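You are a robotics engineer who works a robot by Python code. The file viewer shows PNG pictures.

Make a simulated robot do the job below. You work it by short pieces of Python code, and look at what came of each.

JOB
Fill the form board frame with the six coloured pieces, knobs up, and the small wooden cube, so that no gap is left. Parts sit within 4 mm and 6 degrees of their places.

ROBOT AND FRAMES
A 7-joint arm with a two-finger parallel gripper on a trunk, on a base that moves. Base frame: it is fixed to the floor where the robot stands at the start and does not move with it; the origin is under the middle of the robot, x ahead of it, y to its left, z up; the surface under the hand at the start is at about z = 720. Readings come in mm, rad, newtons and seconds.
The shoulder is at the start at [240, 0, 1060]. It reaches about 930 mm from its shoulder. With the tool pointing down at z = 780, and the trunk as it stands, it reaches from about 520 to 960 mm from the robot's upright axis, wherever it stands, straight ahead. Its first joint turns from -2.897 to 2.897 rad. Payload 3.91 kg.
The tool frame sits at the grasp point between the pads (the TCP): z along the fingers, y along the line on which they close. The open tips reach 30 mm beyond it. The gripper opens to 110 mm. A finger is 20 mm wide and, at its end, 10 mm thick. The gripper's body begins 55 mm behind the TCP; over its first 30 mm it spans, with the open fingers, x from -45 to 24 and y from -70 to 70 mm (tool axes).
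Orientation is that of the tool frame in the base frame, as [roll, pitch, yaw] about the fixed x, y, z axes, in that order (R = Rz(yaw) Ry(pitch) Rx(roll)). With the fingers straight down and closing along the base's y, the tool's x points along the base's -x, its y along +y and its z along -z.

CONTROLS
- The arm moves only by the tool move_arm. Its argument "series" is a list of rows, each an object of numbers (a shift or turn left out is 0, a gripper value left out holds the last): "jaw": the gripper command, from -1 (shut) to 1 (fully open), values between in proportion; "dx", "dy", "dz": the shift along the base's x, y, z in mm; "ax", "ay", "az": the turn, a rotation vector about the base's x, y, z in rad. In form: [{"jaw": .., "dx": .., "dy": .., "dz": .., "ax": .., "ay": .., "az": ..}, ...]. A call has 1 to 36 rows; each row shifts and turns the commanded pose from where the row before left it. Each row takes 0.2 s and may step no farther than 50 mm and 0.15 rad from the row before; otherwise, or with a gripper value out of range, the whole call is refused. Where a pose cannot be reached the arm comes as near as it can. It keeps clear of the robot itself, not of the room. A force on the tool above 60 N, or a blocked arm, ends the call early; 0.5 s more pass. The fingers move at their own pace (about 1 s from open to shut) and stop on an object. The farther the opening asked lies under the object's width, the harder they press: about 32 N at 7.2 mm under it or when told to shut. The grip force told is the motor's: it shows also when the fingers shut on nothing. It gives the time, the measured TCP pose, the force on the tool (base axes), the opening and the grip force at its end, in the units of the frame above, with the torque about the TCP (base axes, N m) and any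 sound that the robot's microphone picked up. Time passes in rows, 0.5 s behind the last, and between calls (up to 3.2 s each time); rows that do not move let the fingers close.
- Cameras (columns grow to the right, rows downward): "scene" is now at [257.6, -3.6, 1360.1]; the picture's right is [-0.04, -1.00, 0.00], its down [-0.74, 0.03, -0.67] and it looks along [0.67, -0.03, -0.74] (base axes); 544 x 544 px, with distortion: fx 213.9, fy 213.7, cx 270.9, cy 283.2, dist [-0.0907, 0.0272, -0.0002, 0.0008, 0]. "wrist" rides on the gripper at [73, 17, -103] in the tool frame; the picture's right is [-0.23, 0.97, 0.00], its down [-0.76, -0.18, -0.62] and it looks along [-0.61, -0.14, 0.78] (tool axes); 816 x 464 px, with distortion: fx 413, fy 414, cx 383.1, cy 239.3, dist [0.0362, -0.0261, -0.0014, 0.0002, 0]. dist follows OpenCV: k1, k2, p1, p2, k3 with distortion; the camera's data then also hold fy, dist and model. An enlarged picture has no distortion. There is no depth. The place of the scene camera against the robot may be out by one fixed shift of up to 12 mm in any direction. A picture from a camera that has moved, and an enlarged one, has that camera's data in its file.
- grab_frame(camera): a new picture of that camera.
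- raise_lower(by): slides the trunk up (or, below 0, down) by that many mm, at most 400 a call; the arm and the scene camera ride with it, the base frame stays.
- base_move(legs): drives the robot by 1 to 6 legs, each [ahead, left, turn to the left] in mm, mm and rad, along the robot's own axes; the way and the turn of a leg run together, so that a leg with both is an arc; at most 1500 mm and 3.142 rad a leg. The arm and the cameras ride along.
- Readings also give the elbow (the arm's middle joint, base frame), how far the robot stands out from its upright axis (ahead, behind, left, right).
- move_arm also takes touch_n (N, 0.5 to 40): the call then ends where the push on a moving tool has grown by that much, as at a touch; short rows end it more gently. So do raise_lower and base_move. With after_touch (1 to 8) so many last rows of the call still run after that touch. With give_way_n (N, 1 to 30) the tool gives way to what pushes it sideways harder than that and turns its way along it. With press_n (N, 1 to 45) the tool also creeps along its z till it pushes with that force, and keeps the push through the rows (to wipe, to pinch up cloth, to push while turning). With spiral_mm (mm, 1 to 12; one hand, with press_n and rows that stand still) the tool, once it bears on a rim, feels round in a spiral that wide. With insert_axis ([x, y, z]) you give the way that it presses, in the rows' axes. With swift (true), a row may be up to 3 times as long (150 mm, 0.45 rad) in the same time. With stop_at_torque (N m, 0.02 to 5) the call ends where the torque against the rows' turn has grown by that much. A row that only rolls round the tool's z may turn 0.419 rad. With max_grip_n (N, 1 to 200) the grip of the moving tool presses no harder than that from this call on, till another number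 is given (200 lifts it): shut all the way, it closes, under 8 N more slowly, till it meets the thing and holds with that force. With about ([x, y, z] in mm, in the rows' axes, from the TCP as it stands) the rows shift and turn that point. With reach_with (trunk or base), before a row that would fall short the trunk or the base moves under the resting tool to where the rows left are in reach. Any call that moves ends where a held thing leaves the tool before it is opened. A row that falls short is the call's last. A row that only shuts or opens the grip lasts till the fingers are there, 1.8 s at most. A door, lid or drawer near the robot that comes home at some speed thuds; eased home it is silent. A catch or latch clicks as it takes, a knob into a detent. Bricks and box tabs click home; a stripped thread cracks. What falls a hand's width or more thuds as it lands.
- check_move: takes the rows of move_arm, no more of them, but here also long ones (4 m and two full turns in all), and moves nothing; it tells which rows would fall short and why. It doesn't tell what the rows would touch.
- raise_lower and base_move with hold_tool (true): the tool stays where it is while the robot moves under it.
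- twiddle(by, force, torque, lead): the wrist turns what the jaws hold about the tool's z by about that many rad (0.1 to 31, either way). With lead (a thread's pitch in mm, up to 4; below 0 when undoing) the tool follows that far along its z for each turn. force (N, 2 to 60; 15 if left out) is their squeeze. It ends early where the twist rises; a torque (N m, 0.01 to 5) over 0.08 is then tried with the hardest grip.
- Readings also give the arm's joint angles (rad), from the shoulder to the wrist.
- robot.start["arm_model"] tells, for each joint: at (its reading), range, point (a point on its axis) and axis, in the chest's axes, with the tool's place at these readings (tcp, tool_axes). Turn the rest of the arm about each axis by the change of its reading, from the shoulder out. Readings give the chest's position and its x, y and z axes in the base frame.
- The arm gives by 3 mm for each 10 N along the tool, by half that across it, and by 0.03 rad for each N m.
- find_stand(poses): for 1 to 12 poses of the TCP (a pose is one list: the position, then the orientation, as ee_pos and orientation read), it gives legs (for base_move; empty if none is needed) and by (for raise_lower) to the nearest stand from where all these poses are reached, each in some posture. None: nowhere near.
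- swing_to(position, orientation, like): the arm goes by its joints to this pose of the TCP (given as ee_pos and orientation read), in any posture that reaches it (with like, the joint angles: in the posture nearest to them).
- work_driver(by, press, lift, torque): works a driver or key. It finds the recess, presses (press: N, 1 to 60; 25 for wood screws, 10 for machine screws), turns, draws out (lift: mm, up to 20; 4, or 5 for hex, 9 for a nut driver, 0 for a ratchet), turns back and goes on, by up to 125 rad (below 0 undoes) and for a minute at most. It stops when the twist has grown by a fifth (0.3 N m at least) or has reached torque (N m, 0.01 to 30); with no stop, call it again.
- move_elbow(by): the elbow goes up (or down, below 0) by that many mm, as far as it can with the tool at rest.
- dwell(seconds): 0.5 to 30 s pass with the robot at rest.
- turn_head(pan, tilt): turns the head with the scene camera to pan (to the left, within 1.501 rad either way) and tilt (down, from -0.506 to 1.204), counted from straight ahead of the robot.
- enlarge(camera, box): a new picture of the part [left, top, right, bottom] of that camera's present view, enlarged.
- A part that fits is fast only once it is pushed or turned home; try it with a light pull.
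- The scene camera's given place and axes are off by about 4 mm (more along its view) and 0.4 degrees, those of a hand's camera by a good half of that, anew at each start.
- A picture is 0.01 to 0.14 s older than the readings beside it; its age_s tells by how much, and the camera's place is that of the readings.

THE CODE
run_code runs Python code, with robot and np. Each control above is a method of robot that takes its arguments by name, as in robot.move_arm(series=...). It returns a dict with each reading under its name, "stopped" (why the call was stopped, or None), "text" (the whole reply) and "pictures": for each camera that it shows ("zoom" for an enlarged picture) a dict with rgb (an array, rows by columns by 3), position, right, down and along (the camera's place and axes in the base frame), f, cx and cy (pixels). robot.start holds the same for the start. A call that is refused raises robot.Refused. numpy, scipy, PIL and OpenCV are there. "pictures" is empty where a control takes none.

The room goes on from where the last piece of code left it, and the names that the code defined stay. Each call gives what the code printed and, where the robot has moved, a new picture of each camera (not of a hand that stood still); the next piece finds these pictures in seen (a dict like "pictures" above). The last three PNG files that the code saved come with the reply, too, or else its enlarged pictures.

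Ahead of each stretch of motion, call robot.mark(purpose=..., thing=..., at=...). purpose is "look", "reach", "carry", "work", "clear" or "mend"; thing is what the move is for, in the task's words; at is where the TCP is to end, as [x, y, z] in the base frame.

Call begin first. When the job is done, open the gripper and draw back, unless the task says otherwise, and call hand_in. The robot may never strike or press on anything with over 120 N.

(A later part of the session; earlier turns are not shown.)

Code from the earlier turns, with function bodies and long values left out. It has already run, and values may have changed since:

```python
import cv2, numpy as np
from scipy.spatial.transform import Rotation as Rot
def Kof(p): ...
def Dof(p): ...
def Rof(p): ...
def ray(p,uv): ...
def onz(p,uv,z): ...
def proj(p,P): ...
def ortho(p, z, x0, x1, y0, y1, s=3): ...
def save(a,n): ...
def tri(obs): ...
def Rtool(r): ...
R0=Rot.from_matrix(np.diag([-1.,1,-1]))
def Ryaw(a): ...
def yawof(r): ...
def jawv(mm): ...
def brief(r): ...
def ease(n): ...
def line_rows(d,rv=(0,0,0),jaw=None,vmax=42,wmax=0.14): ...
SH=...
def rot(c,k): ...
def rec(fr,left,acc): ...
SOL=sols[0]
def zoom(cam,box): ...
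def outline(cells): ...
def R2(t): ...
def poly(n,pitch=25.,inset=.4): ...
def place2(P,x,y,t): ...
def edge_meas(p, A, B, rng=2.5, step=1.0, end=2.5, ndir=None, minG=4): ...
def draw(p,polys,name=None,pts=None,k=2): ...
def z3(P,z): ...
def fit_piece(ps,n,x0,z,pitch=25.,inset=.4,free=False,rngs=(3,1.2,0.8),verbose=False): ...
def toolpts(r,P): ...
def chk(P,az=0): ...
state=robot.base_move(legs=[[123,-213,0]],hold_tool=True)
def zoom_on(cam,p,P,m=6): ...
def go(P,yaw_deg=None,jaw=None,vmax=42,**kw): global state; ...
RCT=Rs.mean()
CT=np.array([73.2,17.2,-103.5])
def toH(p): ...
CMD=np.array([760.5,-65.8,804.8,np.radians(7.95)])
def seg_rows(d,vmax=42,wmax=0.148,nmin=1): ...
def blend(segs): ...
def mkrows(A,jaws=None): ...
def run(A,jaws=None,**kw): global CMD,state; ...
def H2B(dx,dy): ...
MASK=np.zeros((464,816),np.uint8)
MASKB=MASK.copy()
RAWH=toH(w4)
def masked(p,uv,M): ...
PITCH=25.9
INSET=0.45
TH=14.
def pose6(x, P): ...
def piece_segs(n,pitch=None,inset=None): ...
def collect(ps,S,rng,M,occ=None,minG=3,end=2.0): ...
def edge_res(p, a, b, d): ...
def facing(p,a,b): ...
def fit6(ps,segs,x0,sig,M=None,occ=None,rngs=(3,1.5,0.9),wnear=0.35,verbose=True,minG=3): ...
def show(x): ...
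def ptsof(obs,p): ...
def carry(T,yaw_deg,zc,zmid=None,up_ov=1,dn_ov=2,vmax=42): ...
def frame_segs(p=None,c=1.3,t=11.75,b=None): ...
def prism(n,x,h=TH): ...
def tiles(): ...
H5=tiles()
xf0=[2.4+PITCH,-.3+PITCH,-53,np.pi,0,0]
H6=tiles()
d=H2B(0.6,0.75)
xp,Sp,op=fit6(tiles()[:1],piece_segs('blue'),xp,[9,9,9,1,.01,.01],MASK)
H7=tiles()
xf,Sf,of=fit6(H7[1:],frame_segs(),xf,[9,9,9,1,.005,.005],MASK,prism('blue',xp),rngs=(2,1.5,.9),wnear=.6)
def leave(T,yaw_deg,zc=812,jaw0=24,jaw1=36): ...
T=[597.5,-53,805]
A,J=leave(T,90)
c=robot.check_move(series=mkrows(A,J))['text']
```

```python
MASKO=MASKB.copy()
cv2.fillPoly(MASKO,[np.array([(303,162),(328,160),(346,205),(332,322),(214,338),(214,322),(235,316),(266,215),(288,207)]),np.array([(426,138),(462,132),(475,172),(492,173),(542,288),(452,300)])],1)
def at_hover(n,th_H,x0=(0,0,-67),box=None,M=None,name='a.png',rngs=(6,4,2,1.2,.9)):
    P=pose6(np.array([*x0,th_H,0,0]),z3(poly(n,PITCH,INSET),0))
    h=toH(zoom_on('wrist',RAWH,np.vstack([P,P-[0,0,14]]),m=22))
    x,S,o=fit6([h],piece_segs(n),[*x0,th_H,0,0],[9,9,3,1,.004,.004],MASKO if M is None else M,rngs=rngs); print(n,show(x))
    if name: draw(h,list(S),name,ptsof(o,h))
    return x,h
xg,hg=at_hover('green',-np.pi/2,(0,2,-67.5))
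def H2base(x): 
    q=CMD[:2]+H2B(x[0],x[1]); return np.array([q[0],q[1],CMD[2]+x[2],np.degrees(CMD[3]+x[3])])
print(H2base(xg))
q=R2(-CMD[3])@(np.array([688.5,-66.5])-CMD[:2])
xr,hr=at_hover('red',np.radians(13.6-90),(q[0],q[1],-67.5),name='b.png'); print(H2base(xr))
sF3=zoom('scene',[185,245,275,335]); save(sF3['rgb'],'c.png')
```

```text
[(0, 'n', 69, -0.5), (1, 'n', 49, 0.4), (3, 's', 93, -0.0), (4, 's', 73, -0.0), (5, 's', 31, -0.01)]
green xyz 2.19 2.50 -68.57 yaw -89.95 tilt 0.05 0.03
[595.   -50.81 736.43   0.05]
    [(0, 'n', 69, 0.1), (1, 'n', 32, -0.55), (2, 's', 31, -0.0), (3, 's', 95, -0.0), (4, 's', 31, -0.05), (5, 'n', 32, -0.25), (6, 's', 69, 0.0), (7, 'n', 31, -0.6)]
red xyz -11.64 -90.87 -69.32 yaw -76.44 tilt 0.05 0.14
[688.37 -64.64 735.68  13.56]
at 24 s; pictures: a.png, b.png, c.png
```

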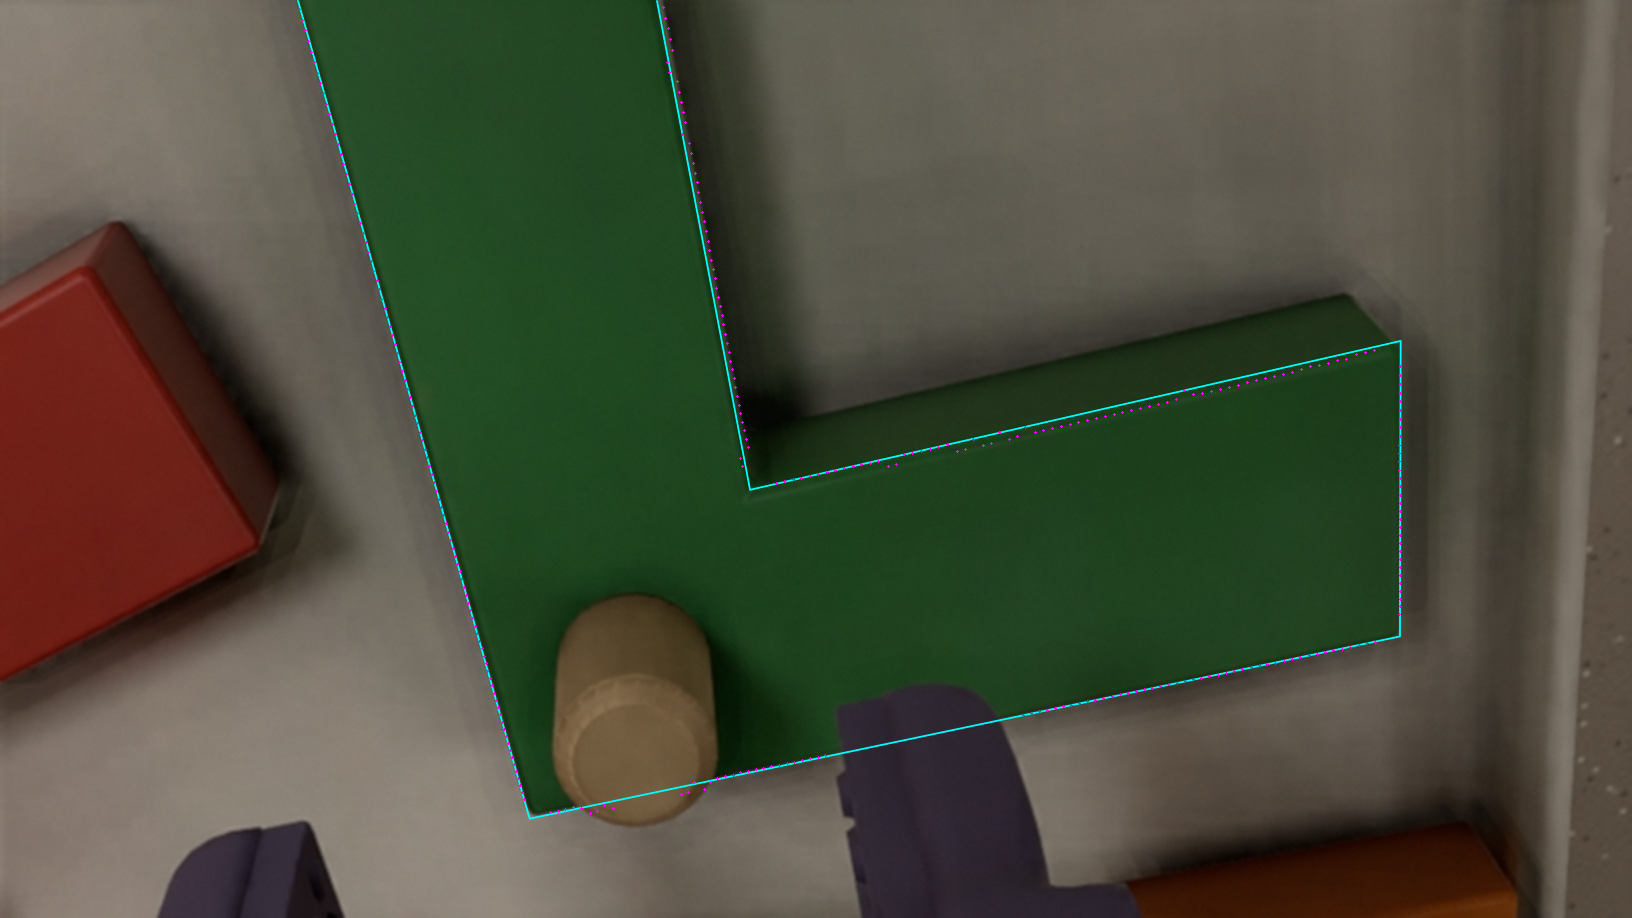

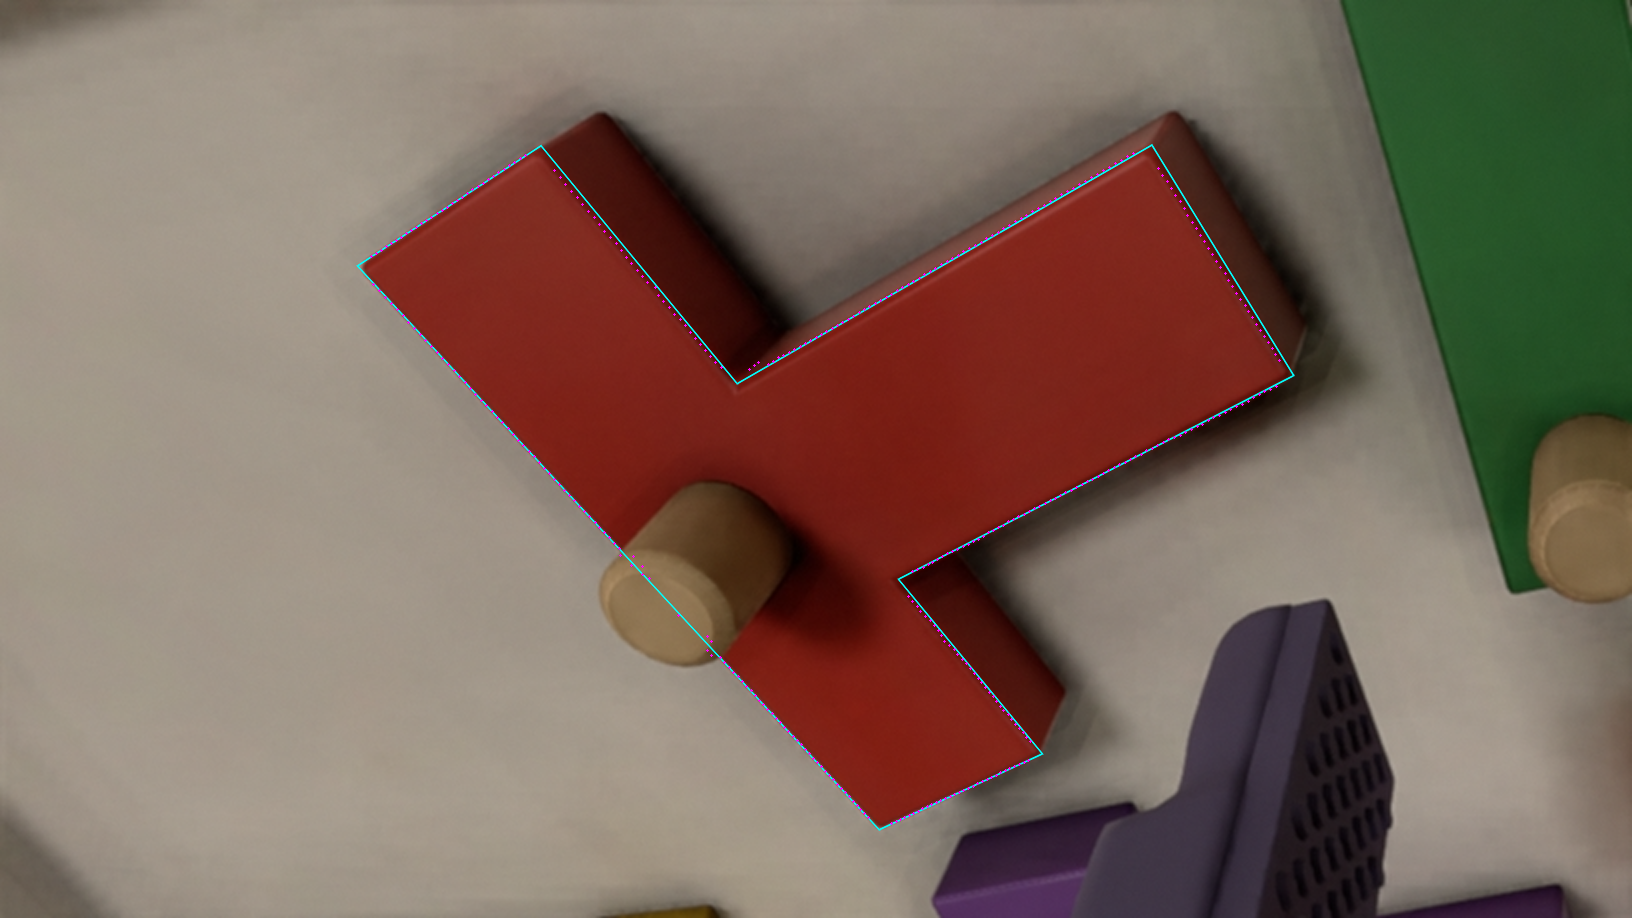

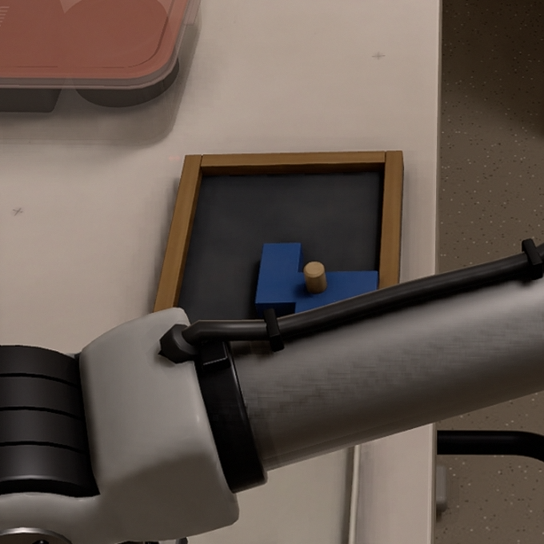

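```python
def grasp(n,x,inh=(1.5,-0.3,-32.0),dyaw=0.):
    d=H2B(x[0]-inh[0],x[1]-inh[1])
    S=seg_rows([0,0,x[2]-inh[2],0],vmax=16); S[0,:2]+=d*.6; S[1,:2]+=d*.4; S[0,3]+=dyaw*.6; S[1,3]+=dyaw*.4
    A=np.vstack([S,np.zeros((1,4))])
    robot.mark(purpose='reach',thing=n+' piece',at=(CMD[:3]+A.sum(0)[:3]).tolist())
    run(A,{0:30,len(A)-1:0})
    return inhand(n,[*inh,x[3]-dyaw,0,0])
def inhand(n,x0,name='a.png',rngs=(3,1.5,.9)):
    P=pose6(np.array(x0),z3(poly(n,PITCH,INSET),0))
    h=toH(zoom_on('wrist',RAWH,np.vstack([P,P-[0,0,14]]),m=15))
    x,S,o=fit6([h],piece_segs(n),x0,[9,9,3,1,.006,.006],MASK,rngs=rngs); print(n,'in hand',show(x))
    if name: draw(h,list(S),name,ptsof(o,h))
    return x
xp=grasp('green',xg)
```

```text
t 25.8 pos [594.7, -51.9, 769.8] yaw 90.10 deg ori [-3.14, 0.001, -1.569] F [-0.4, -0.4, 0.2] T [0.01, 0.04, -0.02] gap 11.7 grip 32.2 stop None
   q [0.681, 1.457, -1.84, 2.508, 1.283, -1.506, 0.288] elbow [662.5, -405.9, 1008.2] base [125.2, -212.4, 0.009] trunk [-571.0, 112.0]
   CMD [594.7  -52.31 768.43] 90.00 rows 5
   ["joints allow a turn about the tool's z of: [2.793, -3.316]"]
    [(0, 'n', 69, -0.01), (1, 'n', 58, 0.62), (3, 's', 69, 0.0), (4, 's', 55, 0.0), (5, 's', 31, -0.0)]
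green in hand xyz 2.07 -0.39 -31.62 yaw -88.75 tilt 0.06 0.05
at 26 s; pictures: scene, wrist, a.png
```

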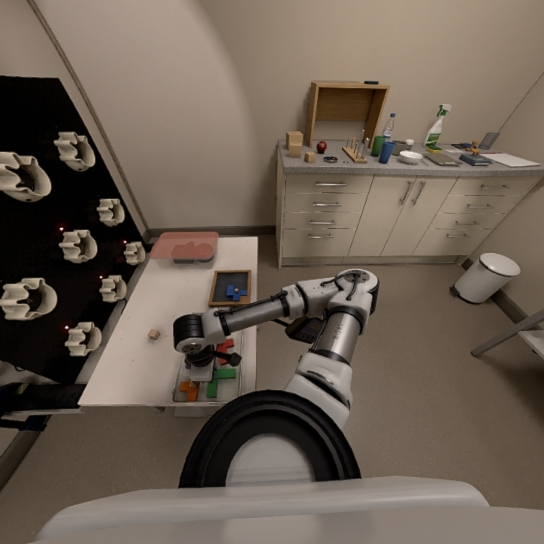

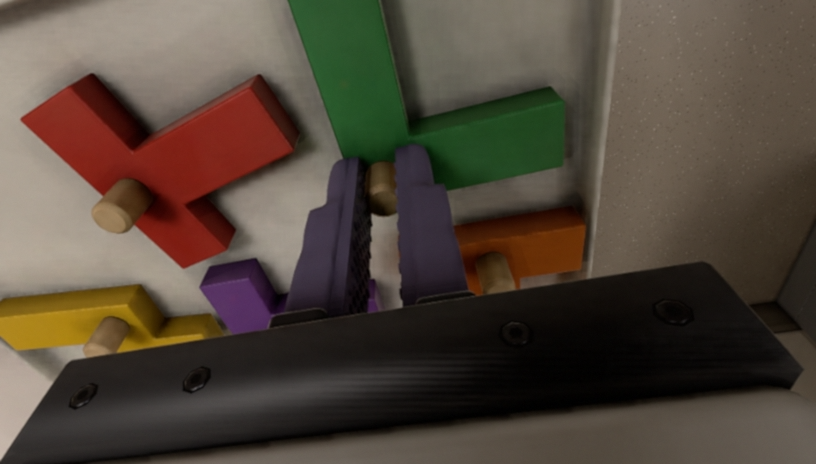

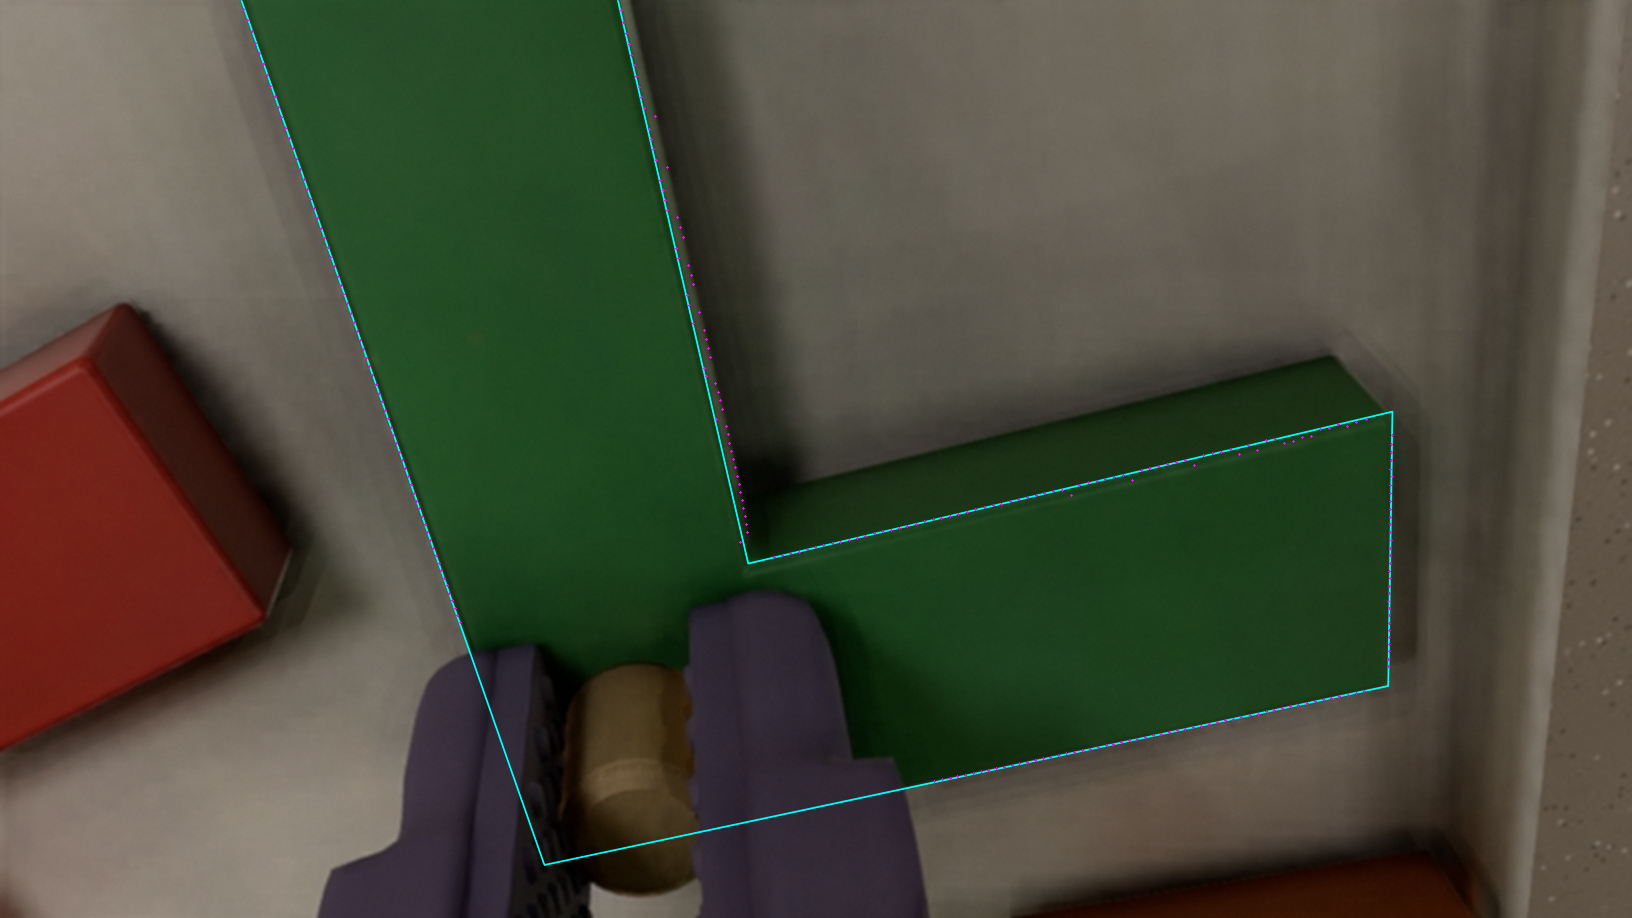

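```python
FR={180:np.array([894.1-27.54,-100.74-25.22,776.2-38.26,0.01])}   # cell (0,0), rim level, yaw: as seen with the hand at that yaw
def target(n,xp,fr,hand_yaw,above):
    k,(i,j)=SOL[n]
    yaw=fr[3]+90*k-np.degrees(xp[3]); yaw=hand_yaw+(yaw-hand_yaw+180)%360-180
    c=fr[:2]+R2(np.radians(fr[3]))@[i*PITCH,j*PITCH]-R2(np.radians(yaw))@xp[:2]
    return [c[0],c[1],fr[2]+5+14.5+above-xp[2]],yaw
T,yw=target('green',xp,FR[180],180,4); print(T,yw)
A=carry(T,yw,CMD[2]+48,dn_ov=1)
c=robot.check_move(series=mkrows(A))['text']; print(len(A),c)
if c.startswith('every'):
    robot.mark(purpose='carry',thing='green piece',at=[float(t) for t in T]); run(A)
```

```text
[np.float64(868.6002076617348), np.float64(-22.798544002669452), np.float64(793.0557547875881)] 178.75522961553384
18 every row is in reach
t 27.7 pos [647.4, -46.9, 817.6] yaw 107.23 deg ori [3.138, 0.004, -1.27] F [0.5, -0.6, 0.3] T [0.02, 0.01, -0.04] gap 0.1 grip 25.3 stop stopped in row 8: the held thing left the tool; the commanded pose is now the measured one
   q [0.691, 1.515, -1.676, 2.389, 1.461, -1.538, -0.159] elbow [667.0, -407.6, 1038.6] base [125.2, -212.4, 0.009] trunk [-577.0, 106.0]
   CMD [868.6  -22.8  793.06] 178.76 rows 18
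   ["joints allow a turn about the tool's z of: [3.142, -2.793]", 'stopped in row 8: the held thing left the tool; the commanded pose is now the measured one']
at 28 s; pictures: scene, wrist
```

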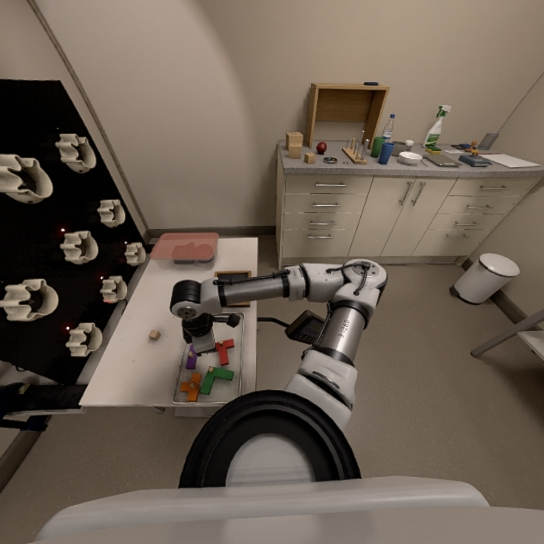

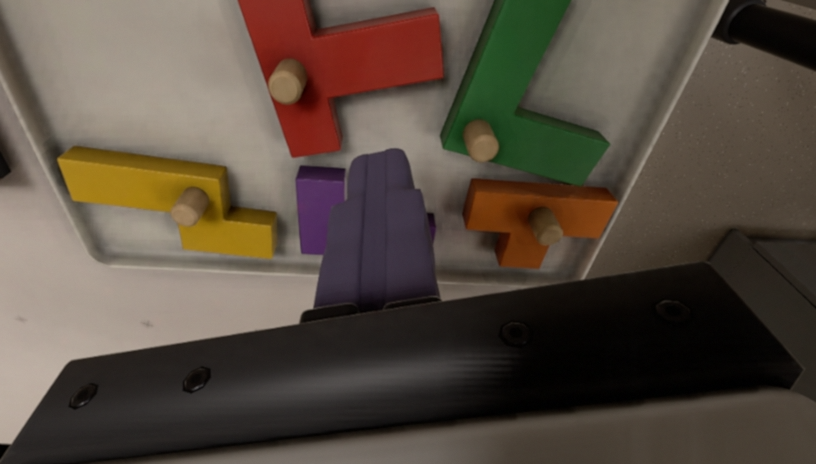

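```python
print(state['text'])
pw=seen['wrist']
# the camera's own pose reading is a second measure of the hand's pose
Rt=Rot.from_matrix(Rof(pw))*RCT.inv(); pc=pw['position']-Rt.apply(CT); print(pc,np.degrees((Rt*R0.inv()).as_rotvec()),np.degrees((Rtool(state)*R0.inv()).as_rotvec()))
CMD=np.r_[(pc+np.array(state['ee_pos']))/2,np.radians(107.25)]
MASKS=MASKB.copy(); cv2.fillPoly(MASKS,[np.array([(348,150),(408,144),(426,195),(445,300),(297,322),(330,205)])],1)
def guessH(xy,deg,z=736.5):
    q=R2(-CMD[3])@(np.array(xy,float)-CMD[:2]); return np.radians(deg)-CMD[3],(q[0],q[1],z-CMD[2])
print(onz(toH(pw),[(442,148),(500,0),(583,184),(609,142),(520,108)],736.5-CMD[2]))
a=zoom('wrist',[420,0,660,280]); save(a['rgb'],'b.png')
b=zoom('scene',[160,330,250,420]); save(b['rgb'],'c.png')
save(np.hstack([ortho(pw,737,500,830,-150,80,3),ortho(seen['scene'],737,500,830,-150,80,3)]),'o.png')
```

```text
time_s: 27.7
ee_pos: [647.4, -46.9, 817.6]
orientation: [3.138, 0.004, -1.27]
contact_force: [0.5, -0.6, 0.3]
wrist_torque: [0.02, 0.01, -0.04]
finger_gap: 0.1
gripper_force: 25.3
joint angles: [0.691, 1.515, -1.676, 2.389, 1.461, -1.538, -0.159]
elbow: [667.0, -407.6, 1038.6]
joints allow a turn about the tool's z of: [3.142, -2.793]
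trunk travel left (down, up): [-577.0, 106.0]
robot x, y, heading: [125.2, -212.4, 0.009]
stands out: [608.0, 340.0, 340.0, 340.0]
chest position: [263.7, -211.0, 1062.4]
chest axes: [[1.0, 0.0086, 0.0003], [-0.0086, 1.0, 0.0001], [-0.0003, -0.0001, 1.0]]
head pan, tilt: [-0.04, 0.836]
stopped in row 8: the held thing left the tool; the commanded pose is now the measured one
[647.5  -46.41 817.73] [  0.36   0.05 107.19] [  0.36   0.03 107.23]
[[ 21.43  24.28 -81.16]
 [-35.09  54.68 -81.16]
 [ 57.94  91.69 -81.16]
 [ 36.71 102.05 -81.16]
 [ 10.06  61.35 -81.16]]
at 28 s; pictures: b.png, c.png, o.png
```

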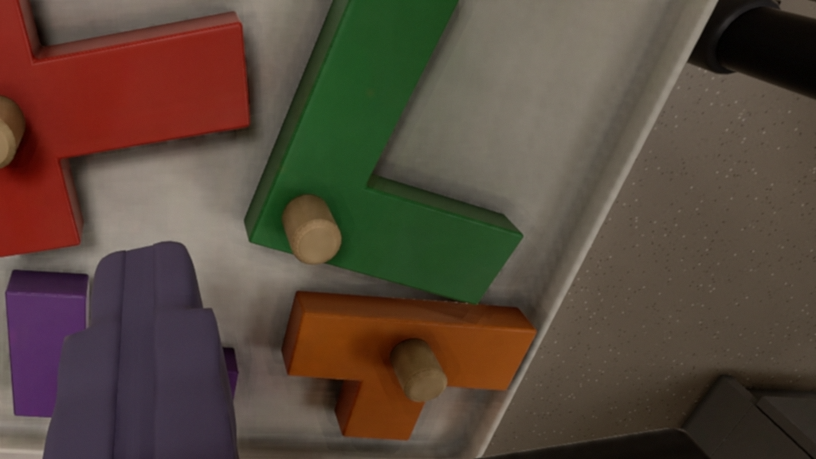

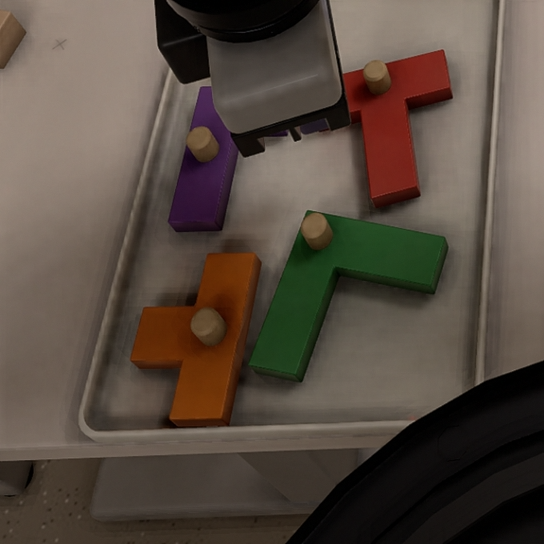

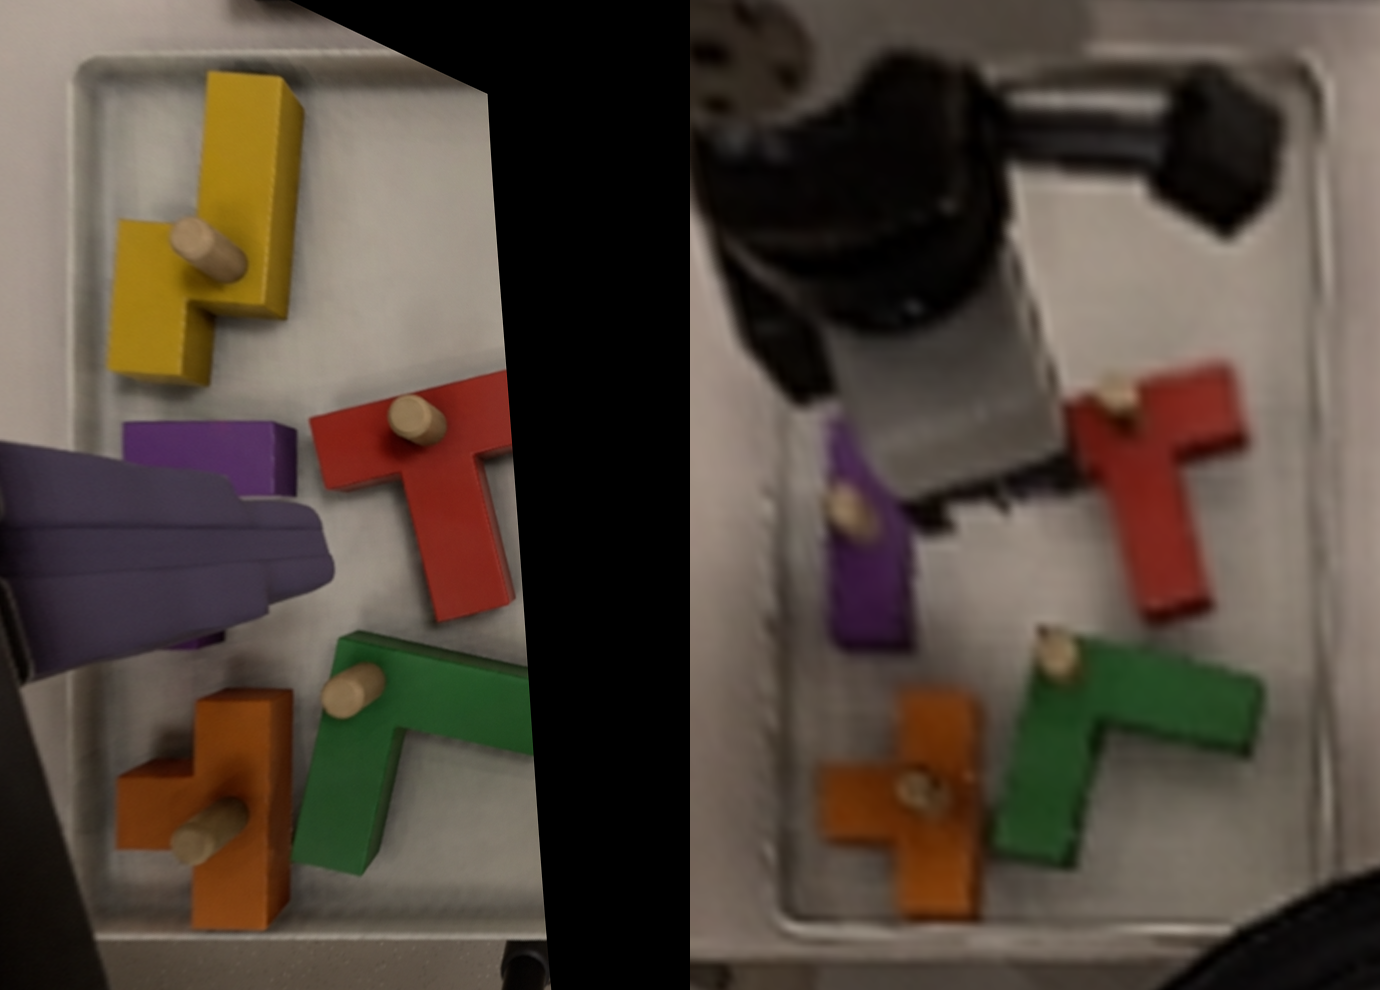

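```python
r=robot.grab_frame(camera='wrist'); print(r['text'])
POS={}
def survey(n,xy,deg,M,name=None,sig=(9,9,3,1,.01,.01)):
    th,x0=guessH(xy,deg)
    P=pose6(np.array([*x0,th,0,0]),z3(poly(n,PITCH,INSET),0))
    h=toH(zoom_on('wrist',RAWH,np.vstack([P,P-[0,0,14]]),m=15))
    x,S,o=fit6([h],piece_segs(n),[*x0,th,0,0],sig,M,rngs=(4,3,2,1.2,.9)); print(n,show(x),H2base(x))
    POS[n]=H2base(x)
    return x,draw(h,list(S),name,ptsof(o,h),k=1)
ims=[survey(*a,MASKS)[1] for a in (('green',(604,-43.5),-11.5),('red',(688.4,-64.6),13.6),('yellow',(743,1),-4.8),('orange',(560,2),-1))]
save(np.vstack([np.hstack(ims[:2]),np.hstack(ims[2:])]),'a.png')
```

```text
taken
    [(0, 'n', 69, -0.5), (1, 's', 65, -0.0), (3, 'n', 90, -0.58), (4, 's', 105, 0.0), (5, 's', 31, 0.0)]
green xyz 17.35 41.28 -81.86 yaw -119.50 tilt -0.11 0.22 [602.88 -42.32 735.8  -12.25]
    [(0, 'n', 69, 0.05), (1, 'n', 16, 0.1), (3, 's', 95, -0.0), (4, 's', 31, -0.0), (5, 'n', 32, 0.1), (6, 's', 69, -0.0), (7, 's', 31, -0.0)]
red xyz -27.53 -33.98 -81.17 yaw -93.47 tilt 0.09 0.19 [688.06 -62.87 736.5   13.78]
    [(0, 'n', 32, 0.0), (1, 'n', 32, 0.04), (2, 'n', 105, -0.0), (3, 's', 31, 0.01), (4, 's', 69, -0.0), (5, 's', 28, 0.0), (6, 's', 68, -0.0), (7, 'n', 31, -0.05)]
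yellow xyz 19.78 -105.15 -80.85 yaw -111.64 tilt -0.04 0.16 [742.     3.42 736.81  -4.39]
    [(0, 'n', 105, 0.0), (1, 'n', 31, -0.74), (2, 's', 32, 0.05), (3, 'n', 32, -0.74), (4, 's', 31, -0.05), (5, 's', 26, -0.05), (6, 's', 29, -0.0), (7, 's', 31, 0.04)]
orange xyz 73.46 70.25 -81.35 yaw -107.99 tilt 0.07 0.47 [558.57   2.67 736.32  -0.74]
at 28 s; pictures: a.png
```

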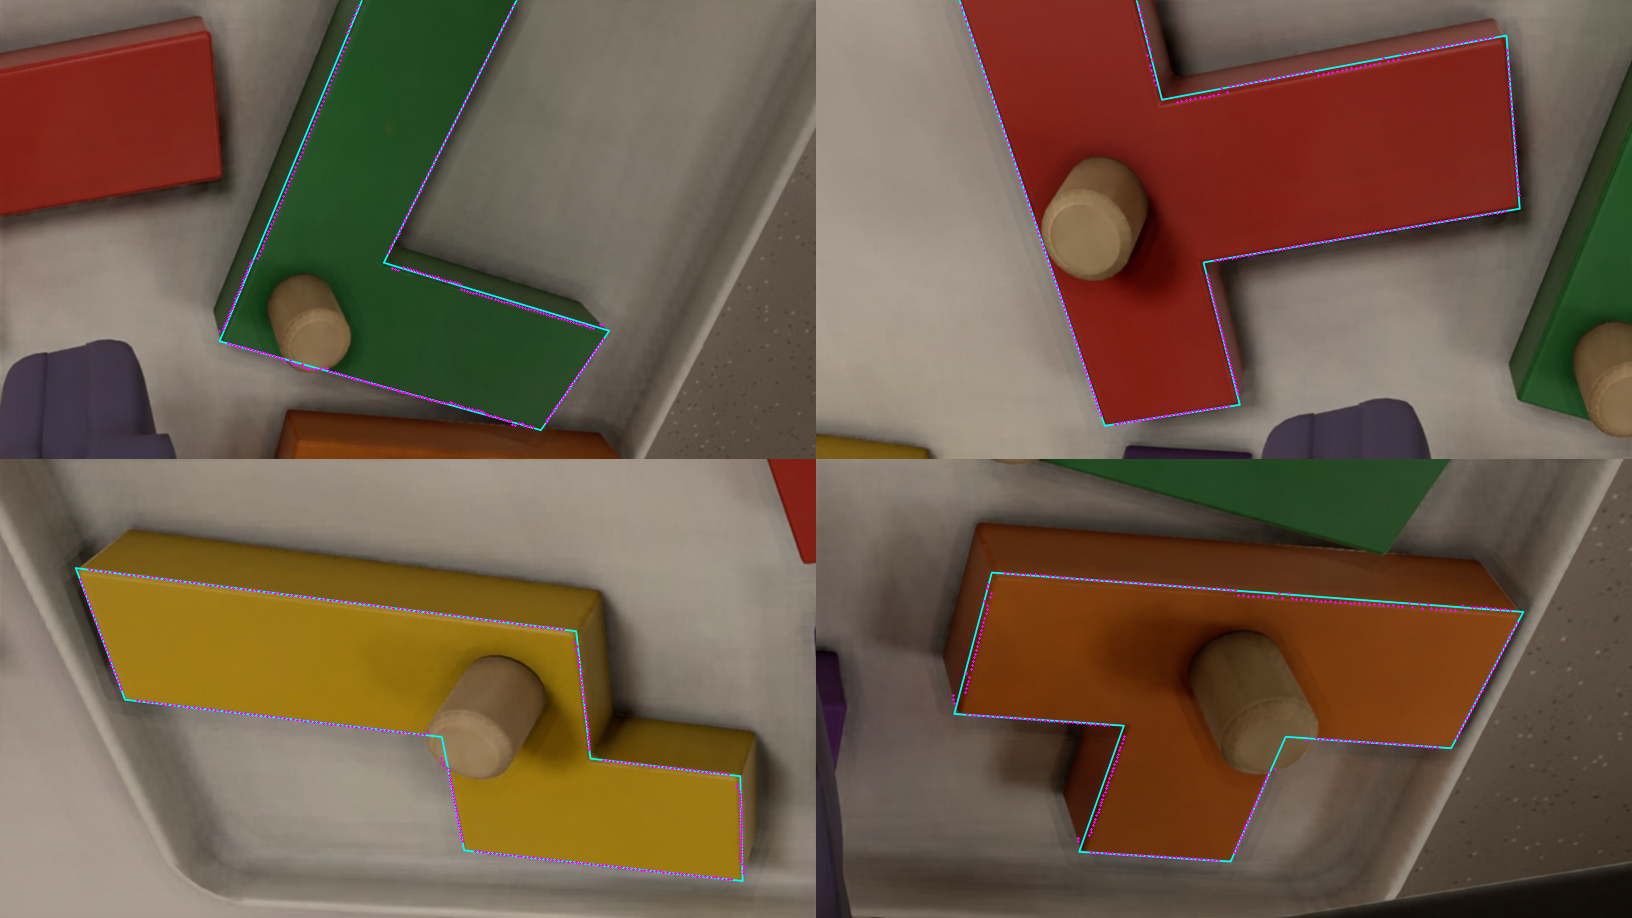

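```python
yw=-12.25+45+90
t=POS['green'][:2]-R2(np.radians(yw))@[1.5,-.3]
A=seg_rows([t[0]-CMD[0],t[1]-CMD[1],803-CMD[2],np.radians(yw)-CMD[3]],vmax=18,nmin=4)
rows=mkrows(A,{0:36})
for r_ in rows: r_['ax']=float(np.radians(-0.27)/len(rows))
print(robot.check_move(series=rows)['text'])
robot.mark(purpose='mend',thing='green piece',at=[float(t[0]),float(t[1]),768.5])
state=robot.move_arm(series=rows); CMD=CMD+A.sum(0); brief(state)
xg,hg=at_hover('green',np.radians(-135),(1.5,-.3,-66.5))
```

```text
every row is in reach
t 29.1 pos [603.2, -44.5, 803.2] yaw 122.53 deg ori [3.14, 0.001, -1.003] F [0.9, -0.1, -0.2] T [-0.01, -0.01, 0.0] gap 36.0 grip 0.1 stop None
   q [0.656, 1.541, -1.716, 2.499, 1.436, -1.508, -0.281] elbow [671.3, -399.9, 1036.7] base [125.2, -212.4, 0.009] trunk [-577.0, 106.0]
    [(0, 'n', 44, -0.39), (1, 's', 69, 0.0), (3, 'n', 89, 0.1), (4, 's', 68, -0.0), (5, 's', 9, -0.03)]
green xyz 1.89 -0.46 -66.33 yaw -134.92 tilt -0.00 0.02
at 29 s; pictures: scene, wrist, a.png
```

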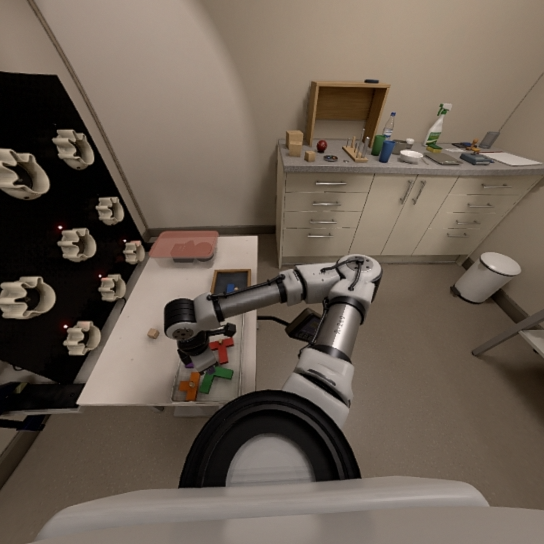

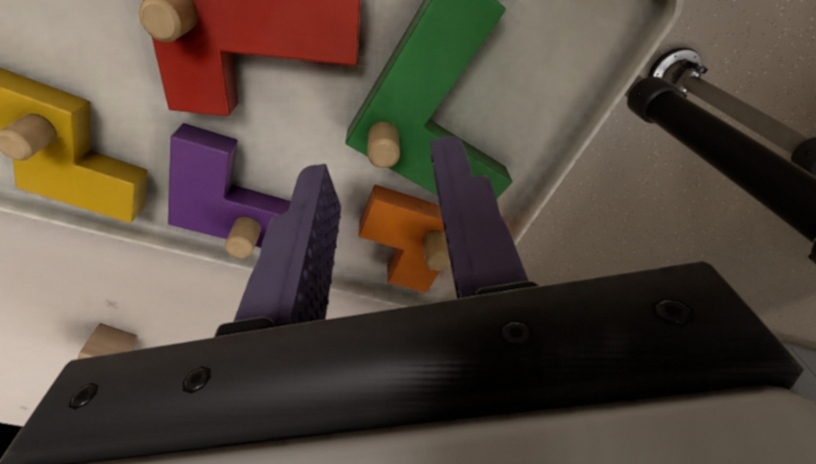

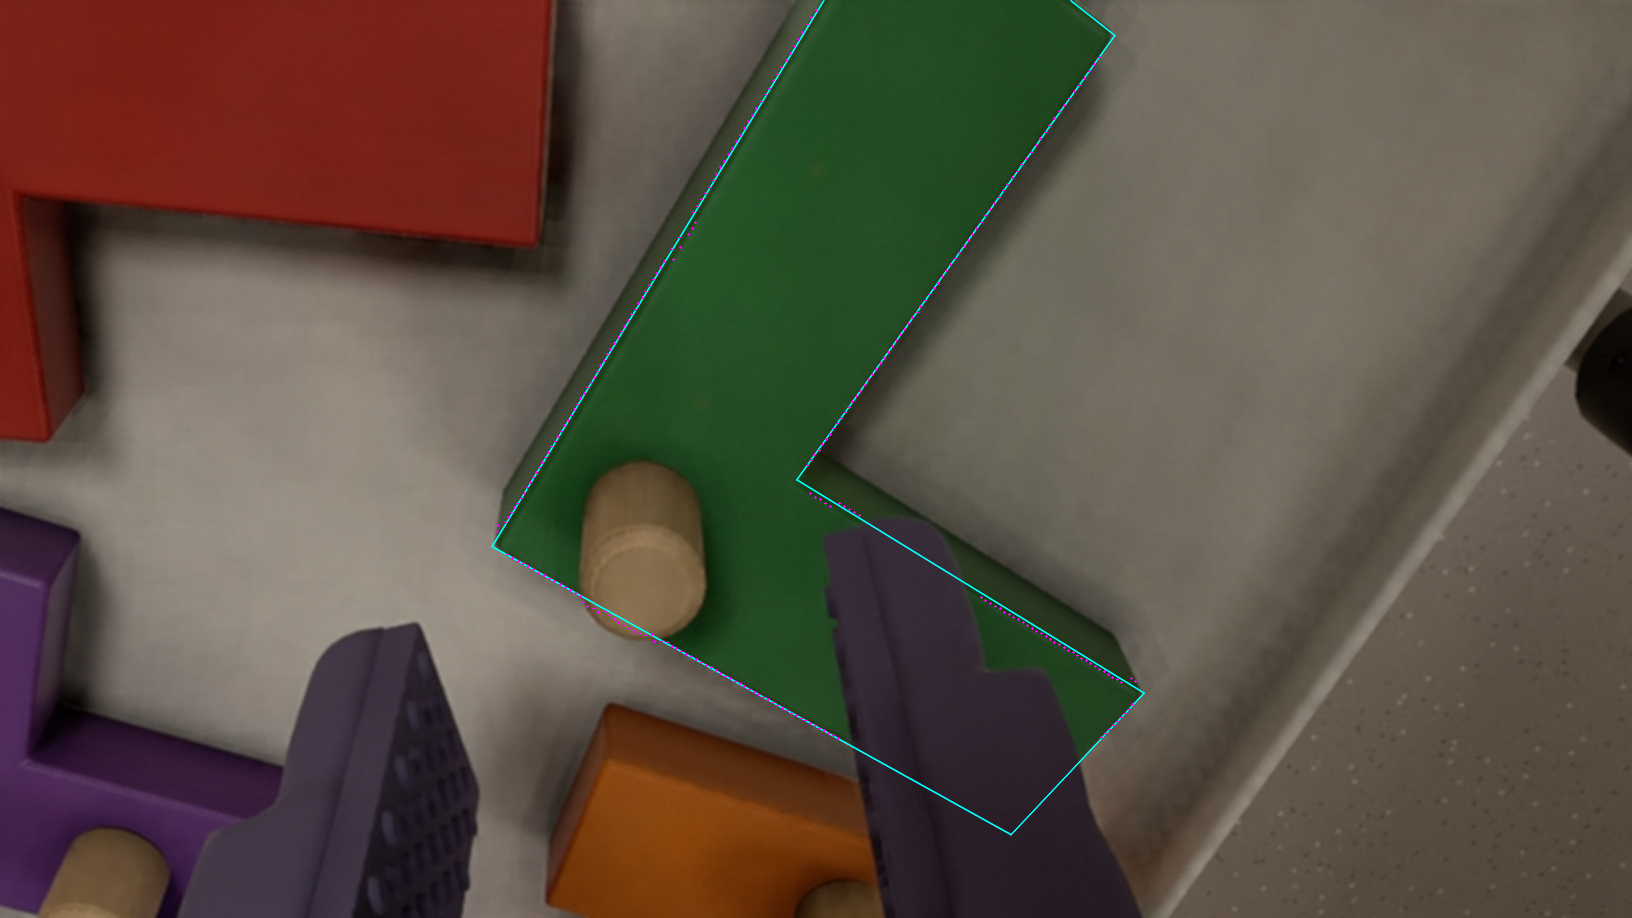

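```python
POS['purple']=None
survey('purple',(652.5,25),0,MASKO)
def grasp(n,x,inh=(1.2,-0.35,-31.0),dyaw=0.,purpose='reach',thing=None):
    d=H2B(x[0]-inh[0],x[1]-inh[1])
    S=seg_rows([0,0,x[2]-inh[2],0],vmax=16); S[0,:2]+=d*.6; S[1,:2]+=d*.4; S[0,3]+=dyaw*.6; S[1,3]+=dyaw*.4
    A=np.vstack([S,np.zeros((1,4))])
    robot.mark(purpose=purpose,thing=thing or n+' piece',at=(CMD[:3]+A.sum(0)[:3]).tolist())
    run(A,{0:30,len(A)-1:0})
    return inhand(n,[*inh,x[3]-dyaw,0,0])
xp=grasp('green',xg,purpose='mend')
robot.mark(purpose='carry',thing='green piece',at=[868,-23,793])
run([[0,0,4,0],[0,0,6,0]])
xp2=inhand('green',xp,'b.png')
```

```text
[(0, 'n', 31, -0.0), (1, 'n', 32, -0.33), (2, 'n', 31, 0.0), (3, 's', 68, 0.0), (4, 's', 58, 0.0)]
purple xyz 34.33 -78.78 -66.27 yaw -122.30 tilt -0.08 -0.01 [651.13  27.75 736.73   0.45]
t 31.1 pos [602.9, -44.1, 767.5] yaw 122.65 deg ori [3.138, -0.003, -1.001] F [1.2, -0.2, 7.3] T [0.1, 0.04, -0.01] gap 11.3 grip 31.9 stop None
   q [0.644, 1.506, -1.827, 2.473, 1.33, -1.47, -0.279] elbow [672.8, -395.4, 1020.2] base [125.2, -212.4, 0.009] trunk [-575.0, 108.0]
   CMD [603.16 -43.11 767.67] 122.75 rows 5
   ["joints allow a turn about the tool's z of: [3.491, -2.793]"]
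    [(0, 'n', 68, -0.08), (1, 's', 68, 0.0), (2, 'n', 15, 0.55), (3, 'n', 77, 0.16), (4, 's', 19, -0.35), (5, 's', 31, 0.0)]
green in hand xyz 1.65 -0.72 -31.69 yaw -134.04 tilt -0.03 0.10
t 32.0 pos [603.4, -44.6, 778.0] yaw 122.59 deg ori [3.136, -0.008, -1.002] F [-0.1, -0.9, -0.4] T [0.0, -0.02, -0.03] gap 11.3 grip 32.5 stop None
   q [0.642, 1.515, -1.801, 2.48, 1.356, -1.482, -0.278] elbow [674.1, -395.7, 1022.3] base [125.2, -212.4, 0.009] trunk [-568.0, 115.0]
   CMD [603.16 -43.11 777.67] 122.75 rows 2
   ["joints allow a turn about the tool's z of: [3.316, -2.793]"]
    [(0, 'n', 68, -0.51), (1, 's', 68, -0.0), (2, 'n', 14, 0.05), (3, 'n', 77, 0.11), (4, 's', 21, -0.04), (5, 's', 31, -0.0)]
green in hand xyz 1.13 -0.41 -31.53 yaw -134.13 tilt -0.05 0.12
at 32 s; pictures: scene, wrist, a.png, b.png
```

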